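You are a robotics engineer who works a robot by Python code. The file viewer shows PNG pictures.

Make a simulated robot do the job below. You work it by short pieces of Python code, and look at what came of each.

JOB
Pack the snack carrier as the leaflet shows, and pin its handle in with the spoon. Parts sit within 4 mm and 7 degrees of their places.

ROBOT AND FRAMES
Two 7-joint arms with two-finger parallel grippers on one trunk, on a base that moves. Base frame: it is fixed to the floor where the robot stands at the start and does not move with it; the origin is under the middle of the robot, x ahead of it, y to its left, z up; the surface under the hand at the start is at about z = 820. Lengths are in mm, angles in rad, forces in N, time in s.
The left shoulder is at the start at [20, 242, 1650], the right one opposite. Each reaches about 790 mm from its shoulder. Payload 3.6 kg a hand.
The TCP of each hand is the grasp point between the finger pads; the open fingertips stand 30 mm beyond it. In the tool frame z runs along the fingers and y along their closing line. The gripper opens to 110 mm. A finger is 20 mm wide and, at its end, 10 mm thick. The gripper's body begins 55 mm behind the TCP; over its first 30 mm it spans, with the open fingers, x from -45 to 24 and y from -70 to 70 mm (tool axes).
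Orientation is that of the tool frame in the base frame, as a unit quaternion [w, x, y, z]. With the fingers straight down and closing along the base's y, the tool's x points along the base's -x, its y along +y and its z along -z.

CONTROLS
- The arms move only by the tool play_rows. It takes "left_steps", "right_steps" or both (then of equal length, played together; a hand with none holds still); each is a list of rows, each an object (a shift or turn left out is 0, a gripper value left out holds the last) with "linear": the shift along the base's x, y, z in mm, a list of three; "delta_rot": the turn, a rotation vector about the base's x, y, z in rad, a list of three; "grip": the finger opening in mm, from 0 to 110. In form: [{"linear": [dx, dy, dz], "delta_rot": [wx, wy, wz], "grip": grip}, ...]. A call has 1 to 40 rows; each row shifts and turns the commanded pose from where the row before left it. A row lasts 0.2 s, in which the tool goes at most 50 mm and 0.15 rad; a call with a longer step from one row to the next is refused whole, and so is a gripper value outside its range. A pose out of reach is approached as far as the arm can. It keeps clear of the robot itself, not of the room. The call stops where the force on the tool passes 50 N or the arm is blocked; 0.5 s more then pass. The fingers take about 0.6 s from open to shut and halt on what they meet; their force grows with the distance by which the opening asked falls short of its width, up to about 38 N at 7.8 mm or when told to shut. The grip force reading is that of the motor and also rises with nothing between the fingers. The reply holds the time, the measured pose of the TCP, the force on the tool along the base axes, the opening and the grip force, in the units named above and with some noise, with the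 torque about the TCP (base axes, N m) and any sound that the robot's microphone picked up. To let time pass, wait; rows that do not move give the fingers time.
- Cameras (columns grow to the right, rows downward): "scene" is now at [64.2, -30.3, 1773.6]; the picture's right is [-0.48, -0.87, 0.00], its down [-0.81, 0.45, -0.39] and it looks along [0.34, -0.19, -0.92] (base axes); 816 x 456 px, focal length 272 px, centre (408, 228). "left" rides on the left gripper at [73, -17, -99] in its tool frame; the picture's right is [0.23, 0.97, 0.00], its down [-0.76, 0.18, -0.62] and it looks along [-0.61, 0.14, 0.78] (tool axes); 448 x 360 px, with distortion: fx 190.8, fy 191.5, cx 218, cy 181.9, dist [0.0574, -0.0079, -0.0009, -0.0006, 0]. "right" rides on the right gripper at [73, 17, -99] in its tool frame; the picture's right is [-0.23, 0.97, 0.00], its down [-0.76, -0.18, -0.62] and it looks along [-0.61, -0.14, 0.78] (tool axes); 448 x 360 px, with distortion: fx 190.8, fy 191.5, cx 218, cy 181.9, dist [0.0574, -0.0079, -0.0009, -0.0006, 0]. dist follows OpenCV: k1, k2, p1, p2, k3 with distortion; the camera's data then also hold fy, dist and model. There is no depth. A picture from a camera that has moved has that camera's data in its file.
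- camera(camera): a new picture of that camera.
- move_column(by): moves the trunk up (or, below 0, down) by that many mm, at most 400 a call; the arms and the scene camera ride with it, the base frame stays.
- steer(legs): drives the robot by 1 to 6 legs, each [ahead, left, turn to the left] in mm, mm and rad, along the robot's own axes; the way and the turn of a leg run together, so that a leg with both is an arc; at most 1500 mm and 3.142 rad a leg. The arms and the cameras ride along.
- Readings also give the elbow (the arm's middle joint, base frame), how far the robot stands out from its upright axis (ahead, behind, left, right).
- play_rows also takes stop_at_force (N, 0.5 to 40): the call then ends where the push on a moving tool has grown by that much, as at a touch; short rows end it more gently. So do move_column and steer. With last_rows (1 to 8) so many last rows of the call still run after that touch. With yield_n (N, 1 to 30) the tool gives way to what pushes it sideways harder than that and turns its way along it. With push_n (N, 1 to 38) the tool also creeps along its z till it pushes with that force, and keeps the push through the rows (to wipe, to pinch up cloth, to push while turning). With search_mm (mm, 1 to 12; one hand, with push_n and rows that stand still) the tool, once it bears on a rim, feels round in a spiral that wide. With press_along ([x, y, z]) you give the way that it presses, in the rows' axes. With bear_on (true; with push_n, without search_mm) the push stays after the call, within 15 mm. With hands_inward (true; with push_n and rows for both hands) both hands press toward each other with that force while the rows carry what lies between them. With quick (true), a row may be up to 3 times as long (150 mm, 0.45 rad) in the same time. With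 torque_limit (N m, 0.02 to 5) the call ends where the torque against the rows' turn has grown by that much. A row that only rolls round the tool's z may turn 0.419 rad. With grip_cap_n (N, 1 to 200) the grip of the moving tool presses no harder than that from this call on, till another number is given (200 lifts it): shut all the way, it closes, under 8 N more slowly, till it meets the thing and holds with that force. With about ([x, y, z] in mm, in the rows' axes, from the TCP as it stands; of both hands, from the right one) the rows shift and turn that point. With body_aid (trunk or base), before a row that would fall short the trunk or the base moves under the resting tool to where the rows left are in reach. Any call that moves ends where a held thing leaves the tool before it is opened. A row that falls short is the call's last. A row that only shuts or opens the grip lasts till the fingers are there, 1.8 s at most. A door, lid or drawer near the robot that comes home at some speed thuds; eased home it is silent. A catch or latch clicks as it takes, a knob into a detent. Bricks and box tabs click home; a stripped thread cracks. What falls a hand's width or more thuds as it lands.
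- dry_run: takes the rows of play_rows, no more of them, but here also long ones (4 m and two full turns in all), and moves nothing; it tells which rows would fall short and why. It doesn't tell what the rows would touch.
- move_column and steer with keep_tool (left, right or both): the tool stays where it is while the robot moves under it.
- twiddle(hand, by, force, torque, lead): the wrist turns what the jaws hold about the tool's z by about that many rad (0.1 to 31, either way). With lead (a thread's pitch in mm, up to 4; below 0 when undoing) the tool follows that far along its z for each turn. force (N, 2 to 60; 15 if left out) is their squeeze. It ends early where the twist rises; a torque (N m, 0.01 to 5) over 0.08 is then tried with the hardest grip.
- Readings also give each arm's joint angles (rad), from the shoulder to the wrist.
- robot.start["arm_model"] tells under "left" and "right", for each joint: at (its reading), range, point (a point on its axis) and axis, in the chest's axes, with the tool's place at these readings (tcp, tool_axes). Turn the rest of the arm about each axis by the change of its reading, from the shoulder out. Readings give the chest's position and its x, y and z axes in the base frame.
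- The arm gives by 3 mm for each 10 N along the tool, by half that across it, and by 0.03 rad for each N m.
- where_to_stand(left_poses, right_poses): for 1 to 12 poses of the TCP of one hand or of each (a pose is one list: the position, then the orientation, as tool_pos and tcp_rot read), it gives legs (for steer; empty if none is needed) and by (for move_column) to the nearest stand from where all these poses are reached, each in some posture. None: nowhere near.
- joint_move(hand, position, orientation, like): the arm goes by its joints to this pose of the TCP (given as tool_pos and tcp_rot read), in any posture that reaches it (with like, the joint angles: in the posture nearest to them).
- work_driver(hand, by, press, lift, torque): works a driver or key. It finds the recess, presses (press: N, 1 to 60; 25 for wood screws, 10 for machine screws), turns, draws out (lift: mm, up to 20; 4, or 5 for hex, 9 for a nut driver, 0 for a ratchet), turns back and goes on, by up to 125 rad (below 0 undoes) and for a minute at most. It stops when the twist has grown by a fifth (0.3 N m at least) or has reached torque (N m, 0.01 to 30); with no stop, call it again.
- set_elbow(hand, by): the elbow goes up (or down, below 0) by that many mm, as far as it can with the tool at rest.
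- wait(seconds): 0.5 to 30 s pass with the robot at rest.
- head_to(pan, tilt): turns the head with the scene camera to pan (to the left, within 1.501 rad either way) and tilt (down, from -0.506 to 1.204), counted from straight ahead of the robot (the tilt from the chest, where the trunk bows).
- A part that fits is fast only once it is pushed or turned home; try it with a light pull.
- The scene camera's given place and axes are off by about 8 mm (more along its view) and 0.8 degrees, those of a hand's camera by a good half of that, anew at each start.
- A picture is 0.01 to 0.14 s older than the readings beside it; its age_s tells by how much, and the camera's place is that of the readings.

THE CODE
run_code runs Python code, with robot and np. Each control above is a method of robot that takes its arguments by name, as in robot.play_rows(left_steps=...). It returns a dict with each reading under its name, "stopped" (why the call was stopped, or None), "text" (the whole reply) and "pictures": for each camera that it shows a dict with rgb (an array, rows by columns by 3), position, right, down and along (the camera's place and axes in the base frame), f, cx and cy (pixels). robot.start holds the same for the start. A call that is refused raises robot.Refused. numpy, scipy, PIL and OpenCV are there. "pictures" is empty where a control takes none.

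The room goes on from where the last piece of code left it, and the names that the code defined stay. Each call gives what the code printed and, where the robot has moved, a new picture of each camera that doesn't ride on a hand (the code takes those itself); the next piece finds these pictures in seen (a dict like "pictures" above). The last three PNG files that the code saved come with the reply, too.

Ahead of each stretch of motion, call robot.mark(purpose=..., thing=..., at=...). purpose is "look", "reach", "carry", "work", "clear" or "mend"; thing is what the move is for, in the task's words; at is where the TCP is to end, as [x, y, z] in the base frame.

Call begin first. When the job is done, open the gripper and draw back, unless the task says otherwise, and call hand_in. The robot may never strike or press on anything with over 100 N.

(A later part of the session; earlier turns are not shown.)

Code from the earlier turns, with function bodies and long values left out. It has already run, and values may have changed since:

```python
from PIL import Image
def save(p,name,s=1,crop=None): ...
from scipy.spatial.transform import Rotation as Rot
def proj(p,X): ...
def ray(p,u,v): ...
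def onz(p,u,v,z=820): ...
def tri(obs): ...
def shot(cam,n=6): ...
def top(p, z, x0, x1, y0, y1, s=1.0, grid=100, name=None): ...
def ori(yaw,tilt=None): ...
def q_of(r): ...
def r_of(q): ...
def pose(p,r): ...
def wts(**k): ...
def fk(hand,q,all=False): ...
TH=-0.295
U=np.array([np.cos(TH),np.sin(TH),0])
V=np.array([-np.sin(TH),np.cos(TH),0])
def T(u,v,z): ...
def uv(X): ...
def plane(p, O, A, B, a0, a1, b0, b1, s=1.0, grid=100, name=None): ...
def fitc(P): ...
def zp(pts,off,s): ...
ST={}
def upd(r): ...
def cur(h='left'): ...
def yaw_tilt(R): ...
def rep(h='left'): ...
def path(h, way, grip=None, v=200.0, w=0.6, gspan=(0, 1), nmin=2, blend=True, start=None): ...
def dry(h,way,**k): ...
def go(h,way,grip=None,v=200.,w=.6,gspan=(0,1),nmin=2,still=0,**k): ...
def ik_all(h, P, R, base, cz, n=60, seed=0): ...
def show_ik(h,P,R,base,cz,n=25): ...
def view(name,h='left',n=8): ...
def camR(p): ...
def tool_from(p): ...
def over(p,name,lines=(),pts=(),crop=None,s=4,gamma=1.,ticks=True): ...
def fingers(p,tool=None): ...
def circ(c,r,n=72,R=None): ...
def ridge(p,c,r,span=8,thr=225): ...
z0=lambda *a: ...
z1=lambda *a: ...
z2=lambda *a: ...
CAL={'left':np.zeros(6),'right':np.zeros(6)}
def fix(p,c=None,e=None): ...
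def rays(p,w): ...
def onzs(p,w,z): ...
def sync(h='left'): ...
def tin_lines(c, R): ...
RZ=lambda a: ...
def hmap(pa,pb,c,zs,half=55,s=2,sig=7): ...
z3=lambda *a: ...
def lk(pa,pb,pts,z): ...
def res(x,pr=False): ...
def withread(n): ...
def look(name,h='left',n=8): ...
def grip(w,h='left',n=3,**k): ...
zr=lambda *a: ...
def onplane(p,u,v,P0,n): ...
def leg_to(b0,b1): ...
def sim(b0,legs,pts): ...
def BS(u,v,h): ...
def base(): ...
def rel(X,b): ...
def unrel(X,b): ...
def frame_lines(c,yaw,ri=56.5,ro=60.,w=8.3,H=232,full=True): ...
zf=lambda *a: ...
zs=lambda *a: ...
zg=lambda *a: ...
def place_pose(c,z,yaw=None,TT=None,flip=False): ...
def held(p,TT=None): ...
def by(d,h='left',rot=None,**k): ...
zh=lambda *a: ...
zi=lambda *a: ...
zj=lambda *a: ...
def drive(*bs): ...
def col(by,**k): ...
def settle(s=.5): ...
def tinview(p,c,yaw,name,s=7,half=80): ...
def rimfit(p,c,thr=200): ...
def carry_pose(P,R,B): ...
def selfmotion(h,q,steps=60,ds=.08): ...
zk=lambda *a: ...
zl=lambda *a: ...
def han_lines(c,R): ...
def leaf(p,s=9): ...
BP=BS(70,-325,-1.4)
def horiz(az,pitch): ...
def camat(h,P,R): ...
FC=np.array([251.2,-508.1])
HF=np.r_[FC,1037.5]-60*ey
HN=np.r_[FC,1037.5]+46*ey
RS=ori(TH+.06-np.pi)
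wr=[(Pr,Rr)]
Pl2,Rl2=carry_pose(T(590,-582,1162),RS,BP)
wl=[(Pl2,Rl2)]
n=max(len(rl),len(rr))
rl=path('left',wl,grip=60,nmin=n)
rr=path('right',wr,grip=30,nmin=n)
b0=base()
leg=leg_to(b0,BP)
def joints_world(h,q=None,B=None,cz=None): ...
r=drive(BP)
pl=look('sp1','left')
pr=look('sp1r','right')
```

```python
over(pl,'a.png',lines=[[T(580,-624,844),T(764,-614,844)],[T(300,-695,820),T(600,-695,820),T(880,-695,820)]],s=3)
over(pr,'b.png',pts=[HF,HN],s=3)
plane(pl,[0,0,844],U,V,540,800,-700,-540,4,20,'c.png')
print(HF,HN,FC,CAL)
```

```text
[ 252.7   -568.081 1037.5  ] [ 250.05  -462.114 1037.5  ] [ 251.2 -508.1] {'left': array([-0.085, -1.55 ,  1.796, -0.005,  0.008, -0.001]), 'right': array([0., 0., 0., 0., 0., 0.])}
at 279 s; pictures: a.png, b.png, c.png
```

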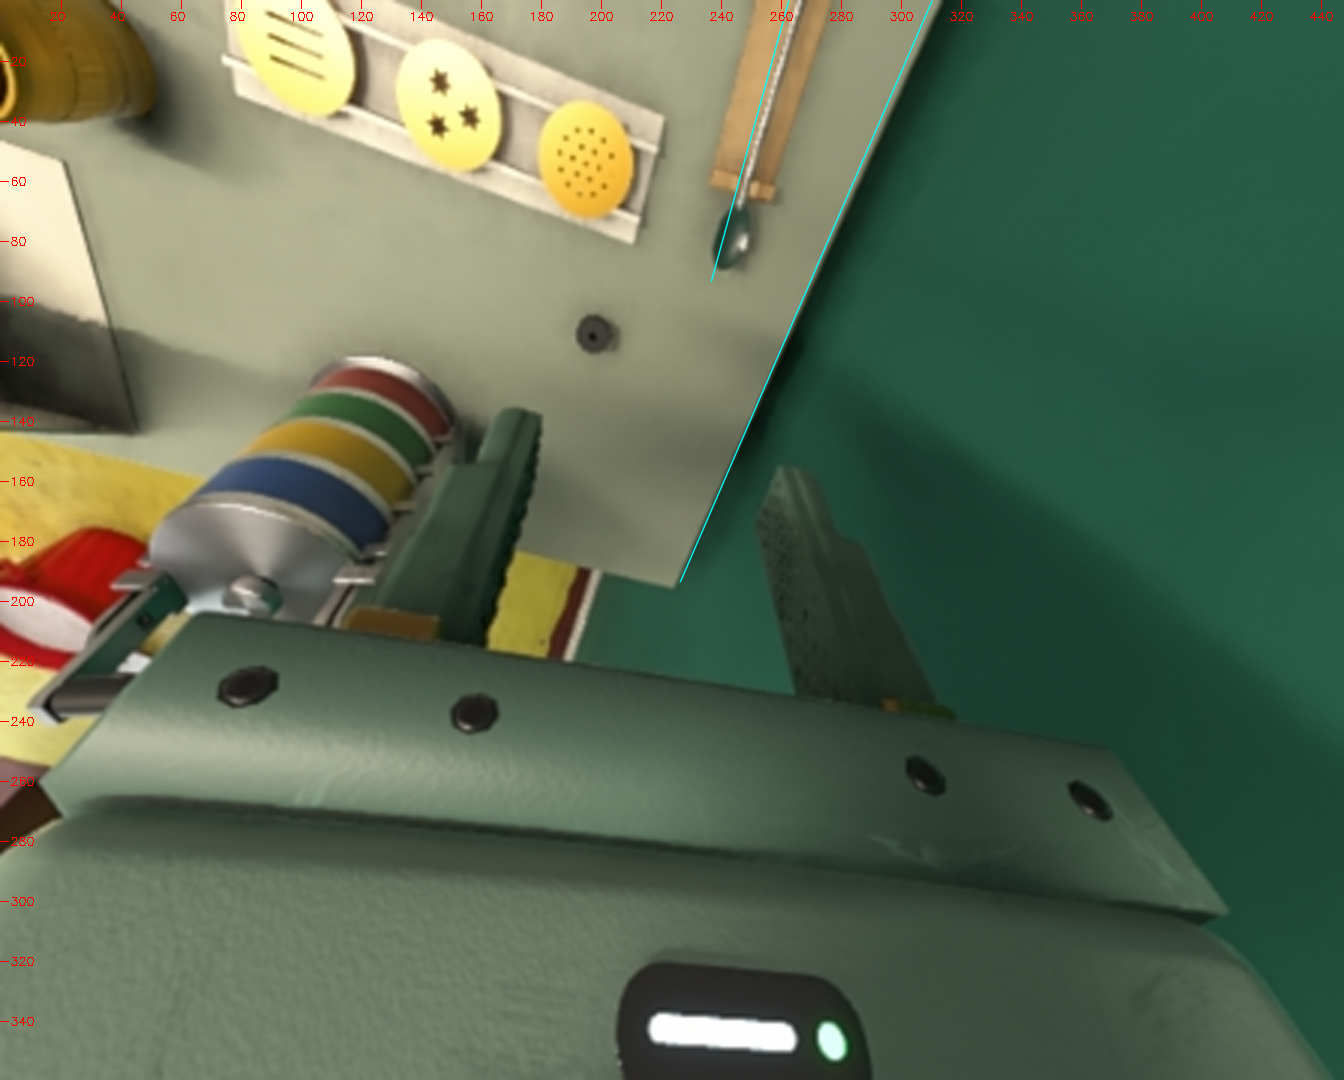

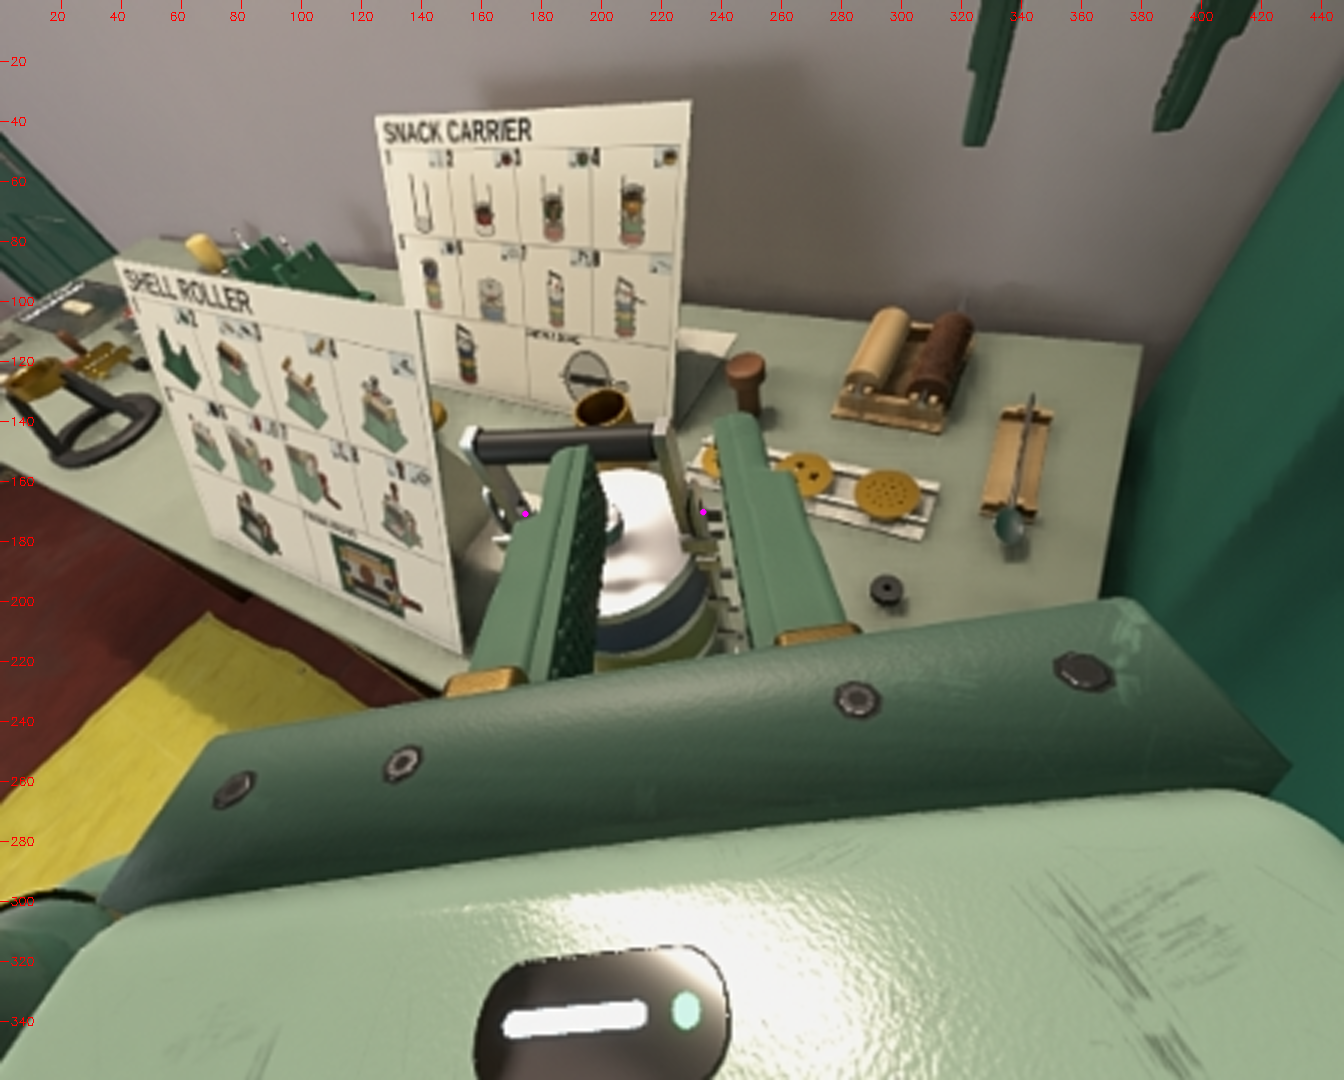

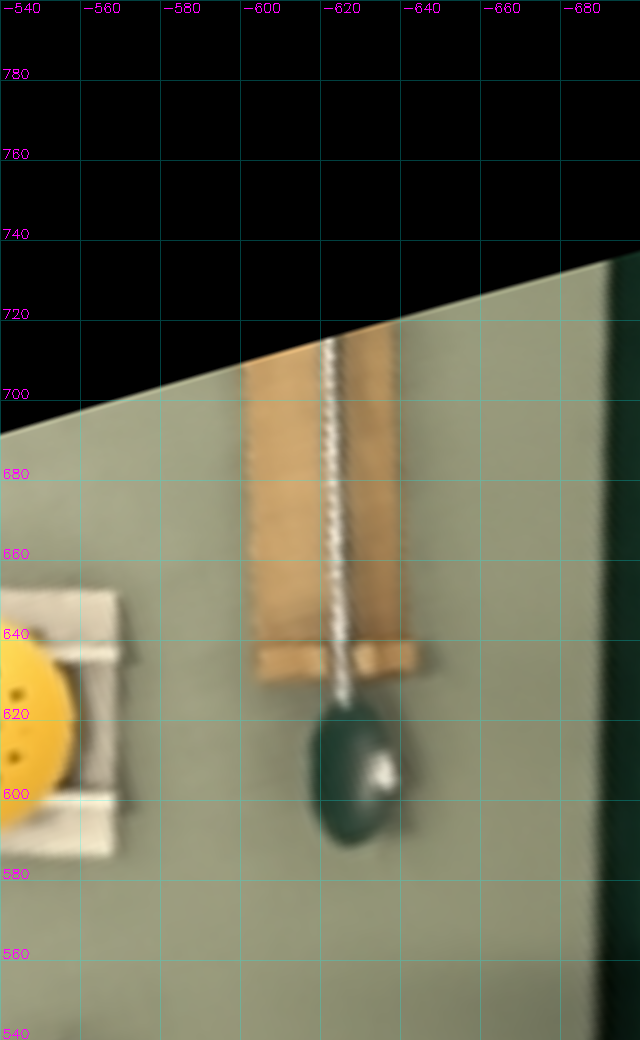

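```python
robot.mark(purpose='reach',thing='spoon',at=[float(a) for a in T(605,-627,865)])
r=col(-190); rep('right')
print(uv(cur('left')[0]),uv(cur('right')[0]))
pl2=look('sp2','left'); pr2=look('sp2r','right')
over(pl2,'a.png',lines=[[T(589,-628,844),T(773,-620,844)]],s=3)
over(pr2,'b.png',pts=[HF,HN],s=3)
plane(pl2,[0,0,844],U,V,560,700,-680,-570,7,10,'c.png')
```

```text
stop None | left [395.0, -727.9, 972.2] (2.907, array([0.006, 0.001])) F [0.4, -0.1, -0.5] M [-0.01, 0.02, 0.0] w 59.7 0.0
   q [0.593, 0.599, -0.709, 1.173, 1.318, -1.684, -1.182] elbow [405.6, -446.9, 1229.6] base [-22.8, -327.3, -1.396] chest [-23.8, -333.5, 1443.5] t 281.4
   >> stops so far: 1, the hardest at 60 N
stop None | right [133.4, -594.8, 986.8] (-2.8754, array([0.938, 0.239])) F [-0.1, 0.0, -0.6] M [0.03, -0.02, 0.02] w 30.4 0.0
   q [0.225, 0.127, -0.874, 1.239, 1.995, -0.97, 1.669] elbow [-260.8, -481.6, 1139.5] base [-22.8, -327.3, -1.396] chest [-23.8, -333.5, 1443.5] t 281.4
   >> stops so far: 1, the hardest at 60 N
[ 589.566 -581.614  972.2  ] [ 300.569 -530.321  986.8  ]
at 281 s; pictures: scene, a.png, b.png, c.png
```

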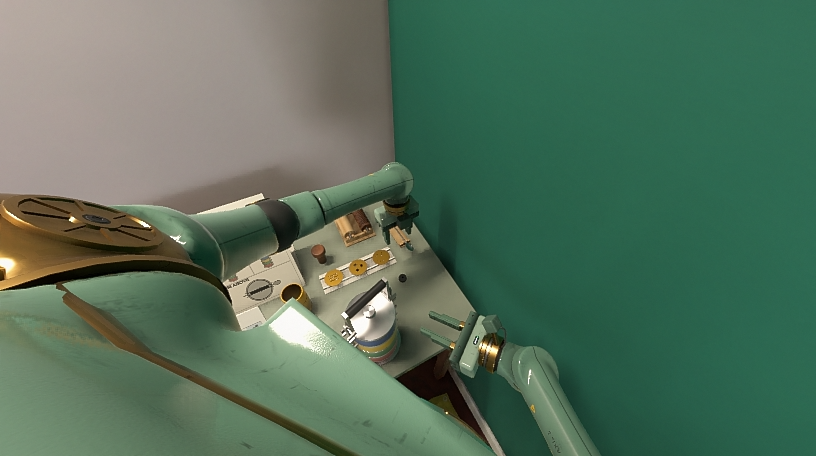

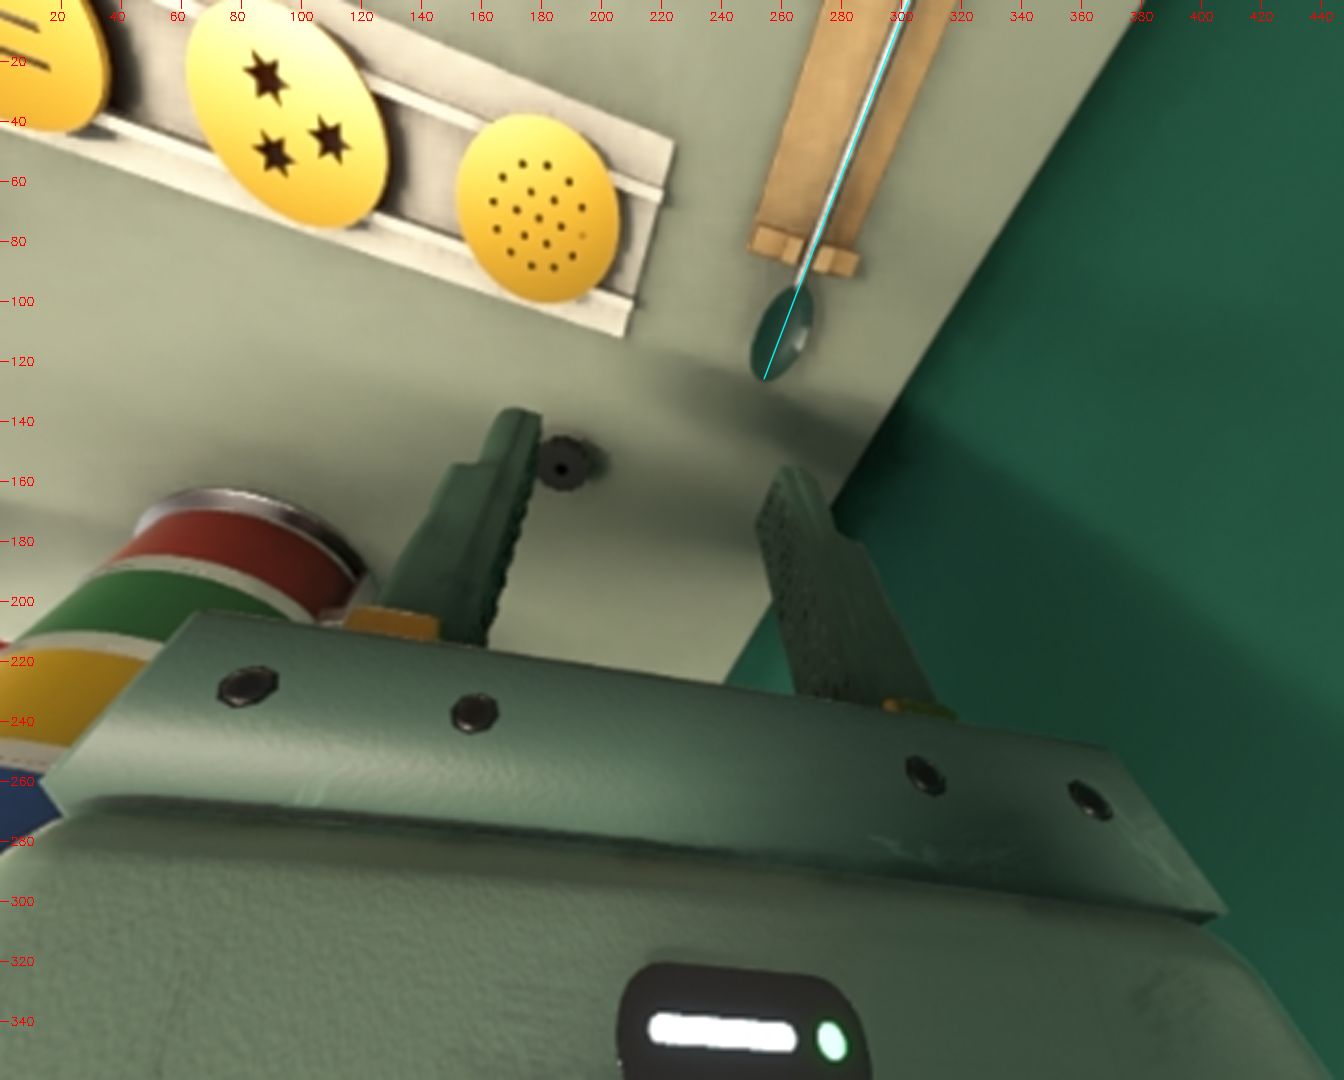

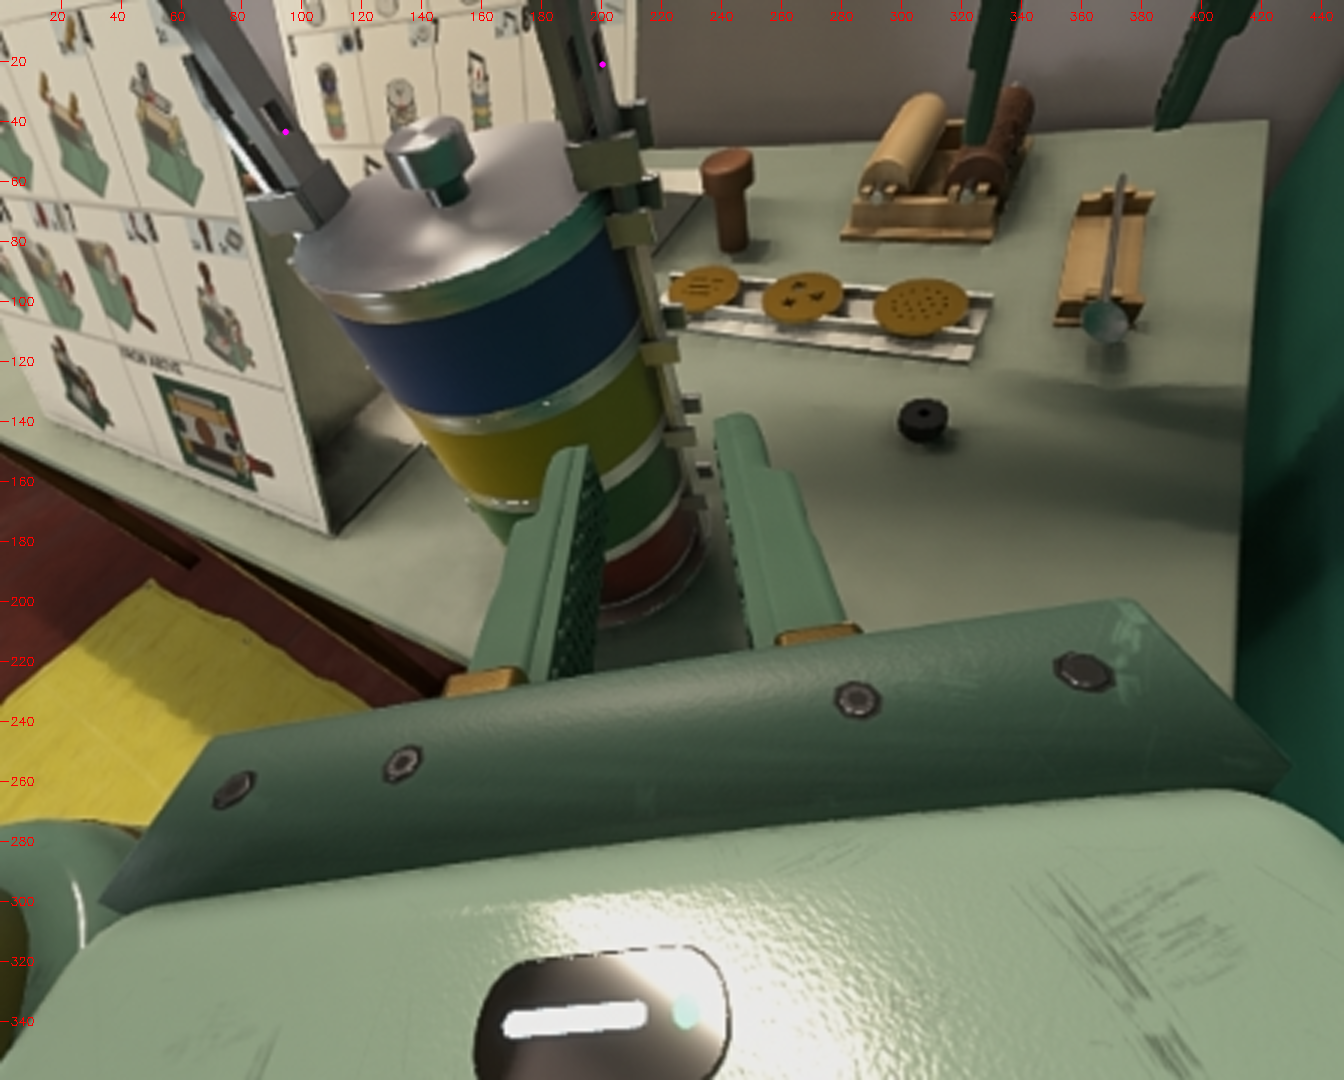

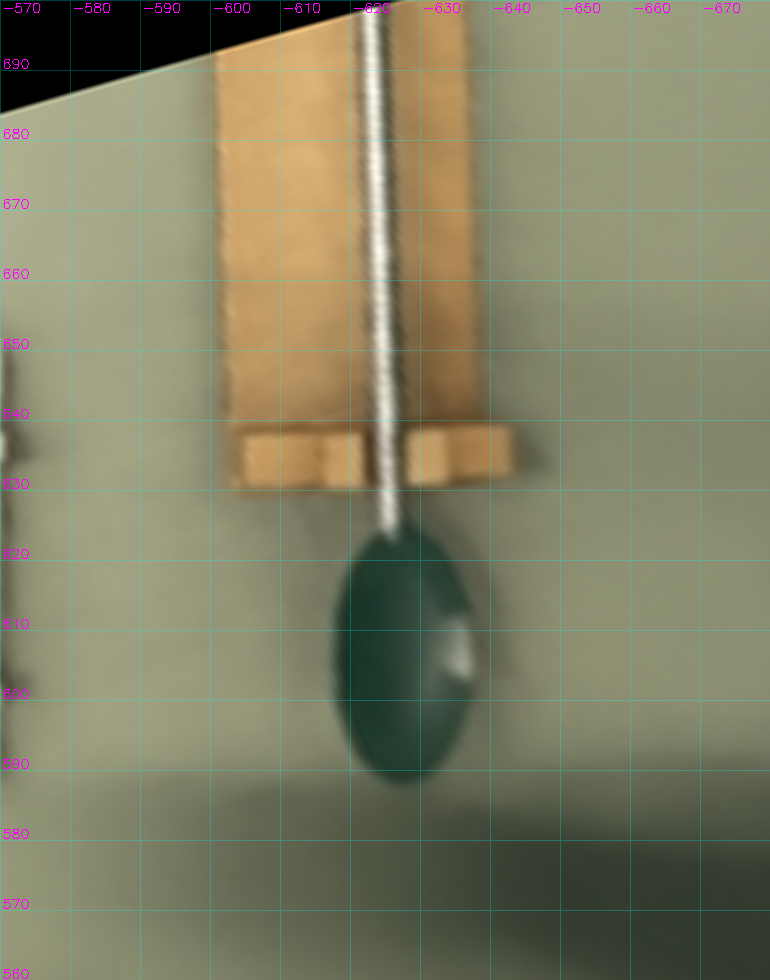

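```python
def sil(p,C,A,n=48):
    # silhouette of the ellipsoid C+A@unit
    o=np.linalg.solve(A,p['position']-C); d=np.linalg.norm(o); e=o/d
    a=np.cross(e,[.3,.5,.8]); a/=np.linalg.norm(a); b=np.cross(e,a); t=np.linspace(0,2*np.pi,n)
    return np.array([C+A@(e/d+np.sqrt(1-1/d**2)*(np.cos(x)*a+np.sin(x)*b)) for x in t])
def crop_at(p,X,r): 
    w=proj(p,X); return (int(w[0]-r),int(w[1]-r),int(w[0]+r),int(w[1]+r))
C=T(606.5,-627.5,844)
ims=[]
for p in (pl,pl2,pr,pr2):
    ims.append(over(p,None,crop=crop_at(p,C,26),s=12,gamma=.7))
Image.fromarray(np.vstack([np.hstack(ims[:2]),np.hstack(ims[2:])])).save('a.png')
for p in (pl,pl2,pr,pr2): print(crop_at(p,C,26), np.round(uv(p['position'])))
```

```text
(217, 53, 269, 105) [ 664. -558. 1259.]
(233, 85, 285, 137) [ 662. -559. 1070.]
(311, 148, 363, 200) [ 243. -586. 1274.]
(343, 78, 395, 130) [ 242. -585. 1084.]
at 281 s; pictures: a.png
```

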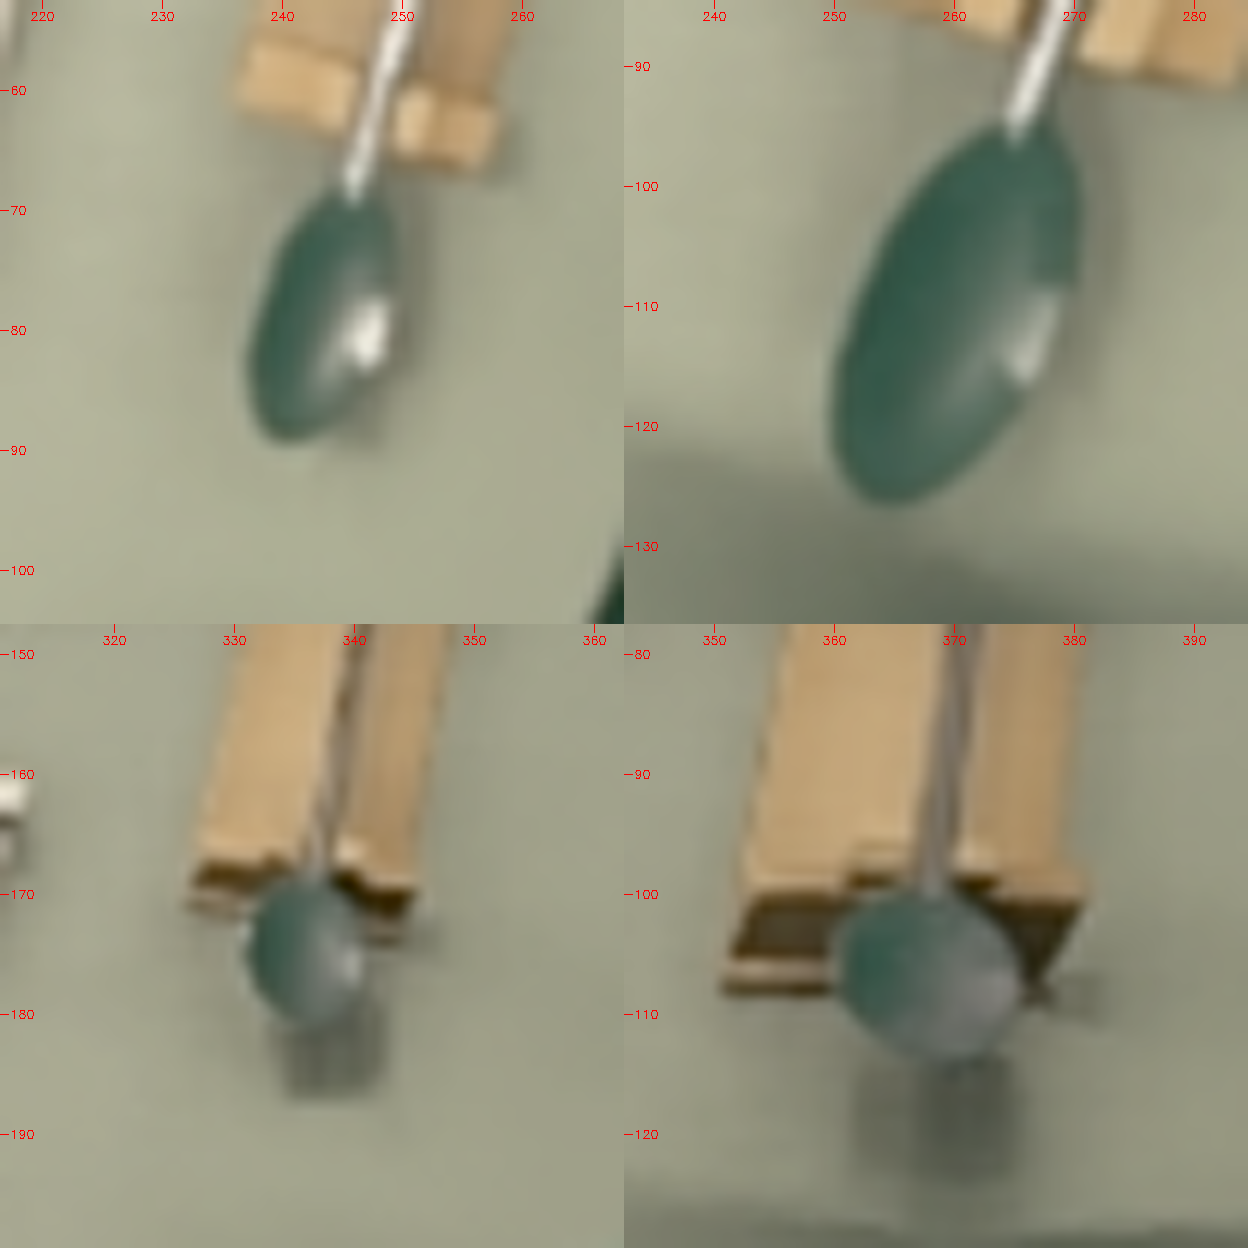

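```python
from scipy.optimize import least_squares
E=[(pl,zp([(350,185),(385,200),(397,260),(388,340),(355,405),(320,435),(290,441),(260,420),(249,360),(260,285),(290,220),(320,192)],(217,53),12)),
(pl2,zp([(a-624,b) for a,b in[(1015,116),(1075,170),(1082,230),(1070,310),(1035,390),(985,455),(930,497),(890,507),(850,485),(830,420),(838,330),(865,250),(905,185),(960,135)]],(233,85),12)),
(pr,zp([(a,b-624) for a,b in[(315,875),(350,900),(364,950),(355,1000),(315,1026),(270,1005),(249,950),(265,900)]],(311,148),12)),
(pr2,zp([(a-624,b-624) for a,b in[(920,888),(980,905),(1015,960),(1018,1010),(990,1048),(945,1060),(890,1045),(845,1005),(835,955),(865,905)]],(343,78),12))]
def dist_poly(W,pts):
    out=[]; c=W.mean(0)
    for q in np.array(pts):
        a=W[:-1]; d=W[1:]-a; t=np.clip(((q-a)*d).sum(1)/(d*d).sum(1),0,1); n=a+t[:,None]*d; k=np.argmin(np.linalg.norm(n-q,axis=1))
        out.append(np.linalg.norm(n[k]-q)*np.sign((q-n[k])@(n[k]-c)))
    return out
def Aof(x,th): return (RZ(TH+.045)*Rot.from_rotvec([x[3],0,0])).as_matrix()@np.diag([x[4],x[5],th])
for th in(.3,2,4):
    def res(x):
        o=[]
        for i,(p,pts) in enumerate(E):
            W=proj(p,sil(p,x[:3],Aof(x,th),100))+x[6+2*i:8+2*i]; o+=dist_poly(W,pts)
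        return np.r_[o,x[6:10]*.5,x[10:]*.15]
    s=least_squares(res,np.r_[C,.3,18,12,np.zeros(8)]); print(th,np.round(uv(s.x[:3]),1),np.round(s.x[3:],2),np.sqrt(np.mean(s.fun**2)))
```

```text
0.3 [ 606.2 -627.9  841.2] [ 0.22 18.77 11.69  0.3  -0.36  0.22  0.33 -0.72 -0.59 -1.27  0.15] 0.19397210848435847
2 [ 606.3 -627.8  841.8] [ 0.24 18.7  11.7   0.32 -0.31  0.21  0.34 -0.72 -0.39 -1.3   0.5 ] 0.18888196964338602
4 [ 606.8 -627.3  843.2] [ 0.28 18.49 11.73  0.38 -0.16  0.19  0.39 -0.7   0.14 -1.37  1.45] 0.19057075355387948
at 281 s; pictures: none, as the robot has not moved
```

```python
RS=ori(TH+.038-np.pi)
SB=T(606.3,-627.3,843)
way=[(np.r_[SB[:2],958],RS)]
dry('left',way)
robot.mark(purpose='reach',thing='spoon',at=[float(SB[0]),float(SB[1]),864.])
r=go('left',way,grip=44,v=120)
J=joints_world('left'); print(np.round([uv(x) for x in J]))
pl3=look('sp3','left')
P,R=cur('left'); print(uv(P))
over(pl3,'a.png',lines=[[np.r_[P[:2],843]-R.apply([20,0,0]),np.r_[P[:2],843]+R.apply([90,0,0])],[np.r_[P[:2],843]-R.apply([0,22,0]),np.r_[P[:2],843]+R.apply([0,22,0])]],crop=(140,0,330,200),s=6)
```

```text
3 every row is in reach
stop None | left [395.9, -776.4, 956.6] (2.885, array([-0.003,  0.006])) F [-0.1, 0.6, -0.6] M [0.02, -0.01, 0.02] w 43.9 0.0
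   q [0.773, 0.417, -0.73, 0.749, 1.239, -1.553, -1.421] elbow [362.5, -504.5, 1243.3] base [-22.8, -327.3, -1.396] chest [-23.7, -333.6, 1443.4] t 282.8
   >> left joints allow a turn about the tool's z of: [1.571, -4.538]
   >> stops so far: 1, the hardest at 60 N
[[ 238. -265. 1442.]
 [ 299. -234. 1442.]
 [ 360. -270. 1380.]
 [ 495. -381. 1247.]
 [ 543. -453. 1203.]
 [ 608. -631. 1153.]
 [ 608. -631. 1098.]
 [ 608. -632.  963.]]
[ 604.528 -627.757  956.6  ]
at 283 s; pictures: scene, a.png
```

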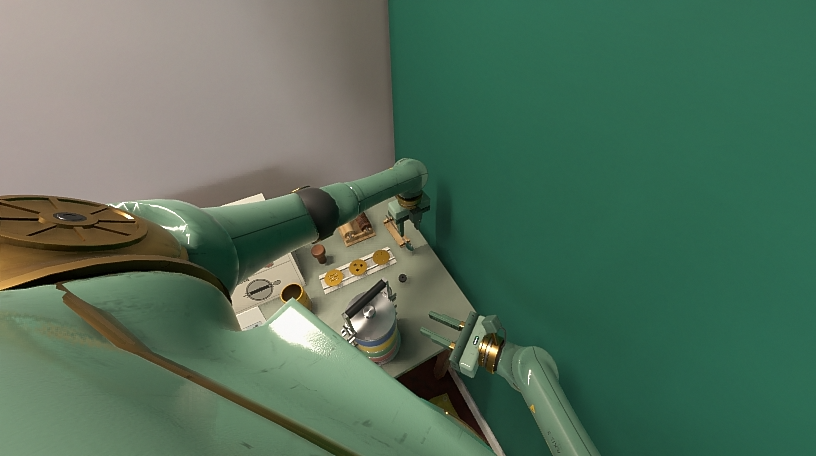

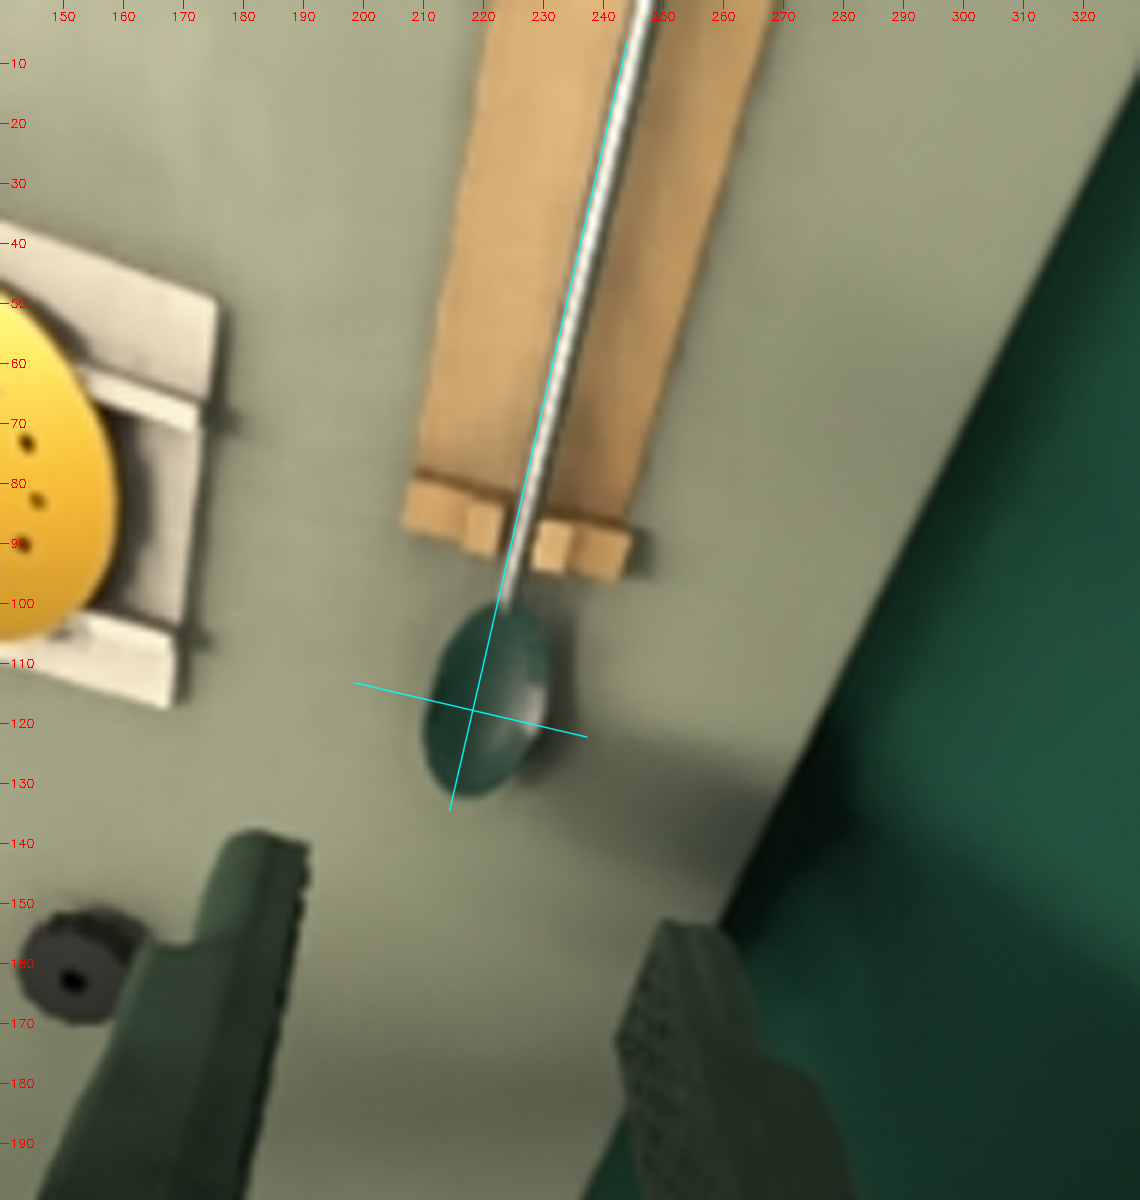

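```python
r=col(-76); rep('right')
pl4=look('sp4','left'); pr4=look('sp4r','right')
P,R=cur('left'); print(uv(P))
over(pl4,'a.png',lines=[[np.r_[P[:2],843]-R.apply([20,0,0]),np.r_[P[:2],843]+R.apply([80,0,0])],[np.r_[P[:2],843]-R.apply([0,22,0]),np.r_[P[:2],843]+R.apply([0,22,0])]],crop=(140,0,330,200),s=6)
over(pr4,'b.png',pts=[P,SB],s=3)
```

```text
stop None | left [398.9, -776.0, 882.7] (2.8869, array([-0.001,  0.006])) F [-0.6, -0.3, 0.1] M [-0.03, 0.0, 0.01] w 43.9 0.0
   q [0.717, 0.401, -0.562, 0.834, 1.143, -1.641, -1.403] elbow [358.8, -502.4, 1150.4] base [-22.8, -327.3, -1.396] chest [-22.4, -341.6, 1367.2] t 284.3
   >> stops so far: 1, the hardest at 60 N
stop None | right [131.4, -597.3, 910.7] (-2.8706, array([0.939, 0.238])) F [0.4, 0.6, -0.8] M [0.0, 0.0, 0.02] w 30.4 0.1
   q [0.246, 0.155, -0.916, 1.276, 2.004, -0.925, 1.667] elbow [-267.5, -484.3, 1060.7] base [-22.8, -327.3, -1.396] chest [-22.4, -341.6, 1367.2] t 284.3
   >> stops so far: 1, the hardest at 60 N
[ 607.282 -626.502  882.7  ]
at 284 s; pictures: scene, a.png, b.png
```

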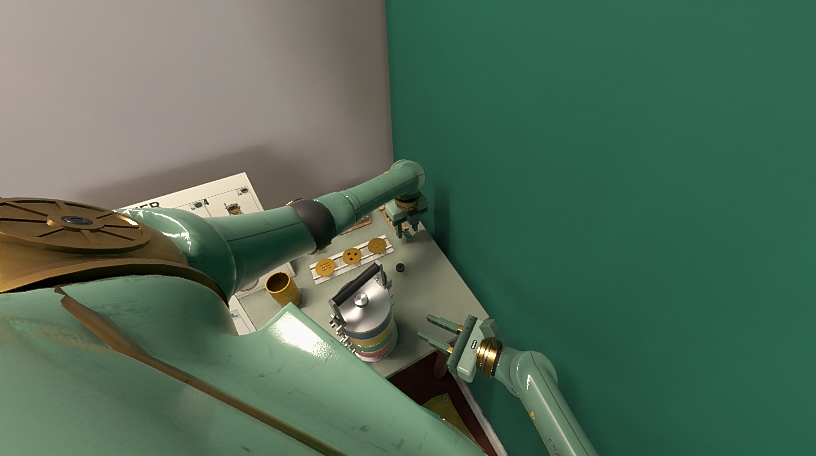

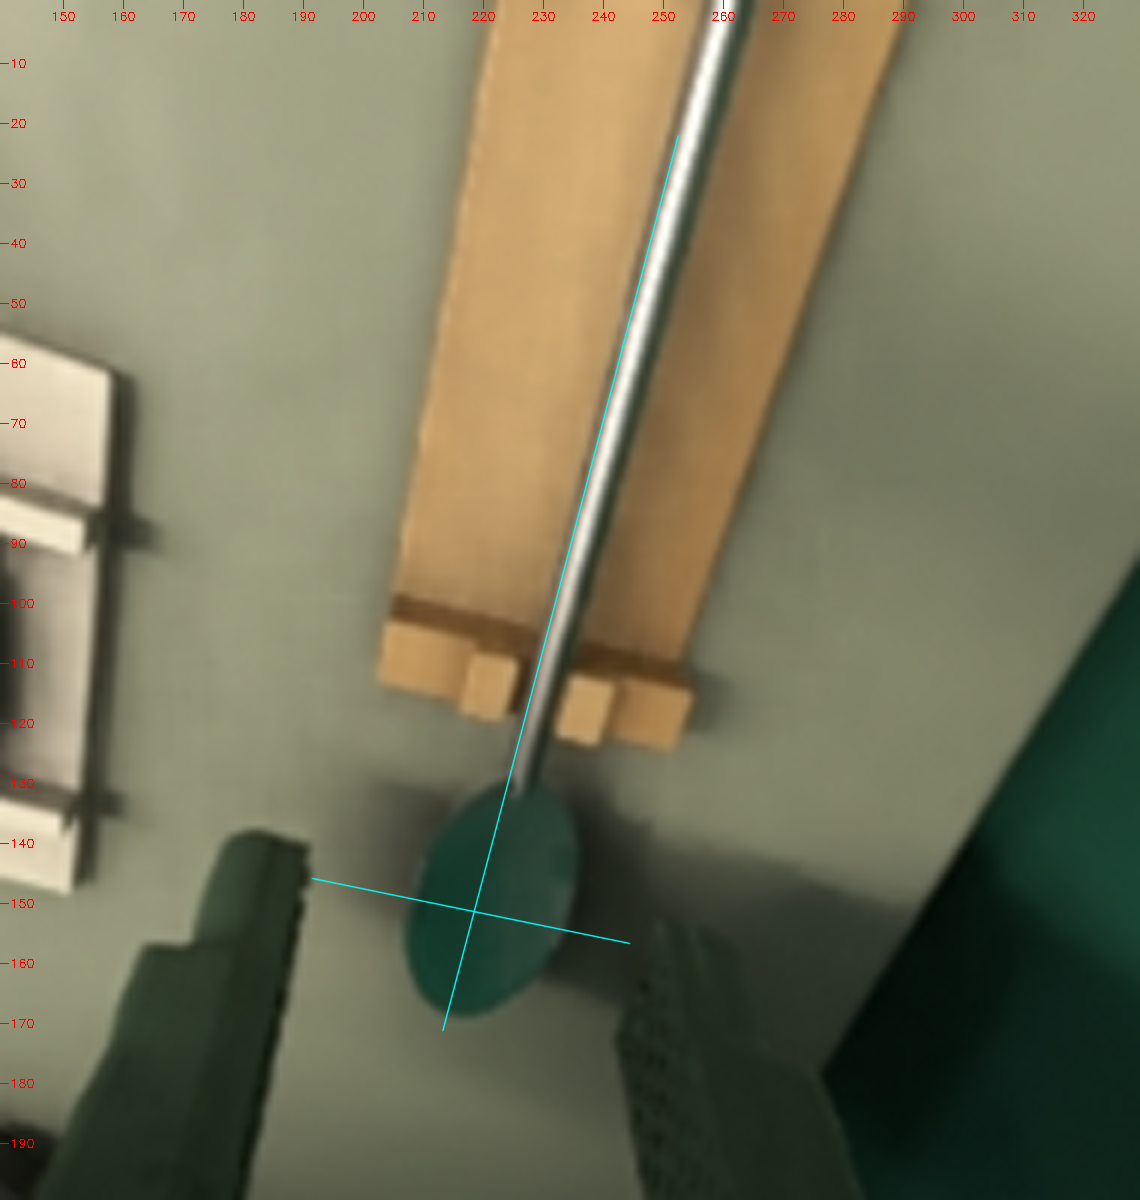

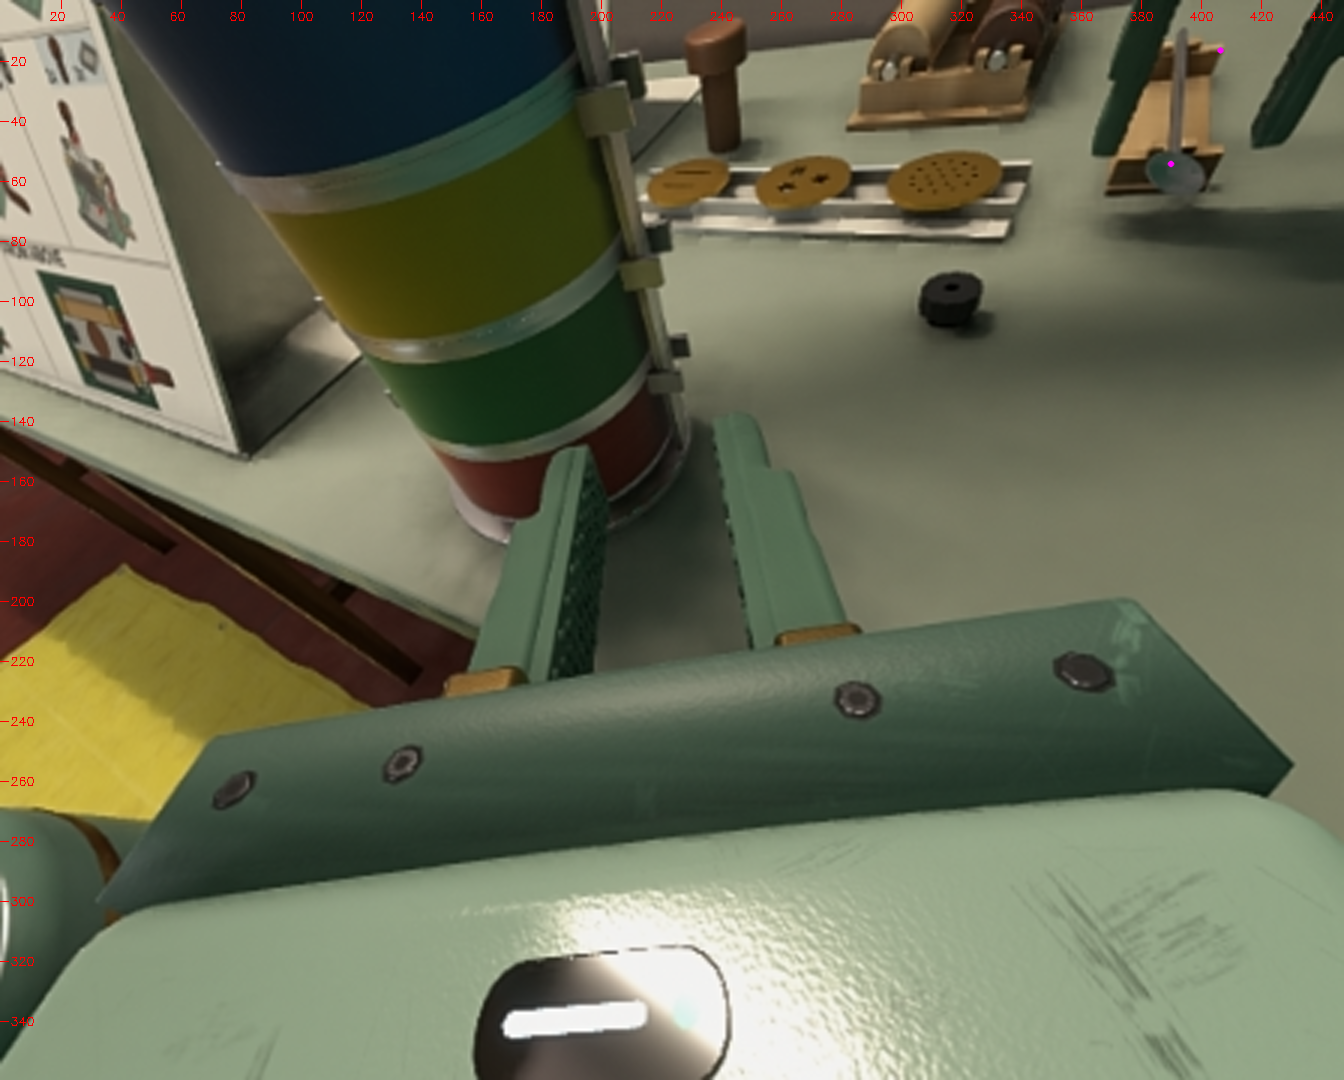

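```python
E3=(pl3,zp([(505,601),(535,615),(550,660),(545,715),(520,765),(490,793),(465,798),(437,780),(422,725),(430,670),(455,625),(480,607)],(140,0),6))
E4=(pl4,zp([(520,781),(560,800),(579,855),(572,915),(545,970),(500,1008),(462,1017),(420,990),(404,935),(415,870),(445,820),(480,791)],(140,0),6))
EE=[E[0],E[1],E3,E4]
for th in(.3,2,3):
    def res(x):
        o=[]
        for i,(p,pts) in enumerate(EE):
            W=proj(p,sil(p,x[:3]+x[6+3*i:9+3*i],Aof(x,th),100)); o+=dist_poly(W,pts)
        return np.r_[o,x[6:]*.2]
    s=least_squares(res,np.r_[C,.3,18,12,np.zeros(12)]); print(th,np.round(uv(s.x[:3]),1),np.round(s.x[3:],2),np.sqrt(np.mean(s.fun**2)))
    print('   in last view',np.round(uv(s.x[:3]+s.x[15:18]),1),'tcp',np.round(uv(pl4['tool'][0]),1))
over(pr4,'b.png',crop=(350,0,448,90),s=11,gamma=.7)
over(pl4,'a.png',crop=(180,90,270,185),s=11,gamma=.55)
```

```text
0.3 [ 606.1 -629.1  840. ] [ 0.16 18.59 11.71  0.78  0.36 -0.28 -0.31  0.58  0.17 -1.15 -0.71  0.22
  0.67 -0.23 -0.11] 0.14190279549005078
   in last view [ 606.8 -629.1  839.9] tcp [ 607.3 -626.5  882.7]
2 [ 606.  -629.1  839.8] [ 0.17 18.59 11.74  0.82  0.35 -0.28 -0.3   0.56  0.18 -1.15 -0.69  0.22
  0.64 -0.22 -0.13] 0.14216629805489886
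   in last view [ 606.7 -629.1  839.7] tcp [ 607.3 -626.5  882.7]
3 [ 606.  -629.2  839.6] [ 0.18 18.59 11.78  0.84  0.34 -0.28 -0.29  0.53  0.19 -1.14 -0.67  0.24
  0.59 -0.2  -0.15] 0.1430999223362909
   in last view [ 606.6 -629.2  839.4] tcp [ 607.3 -626.5  882.7]
at 284 s; pictures: b.png, a.png
```

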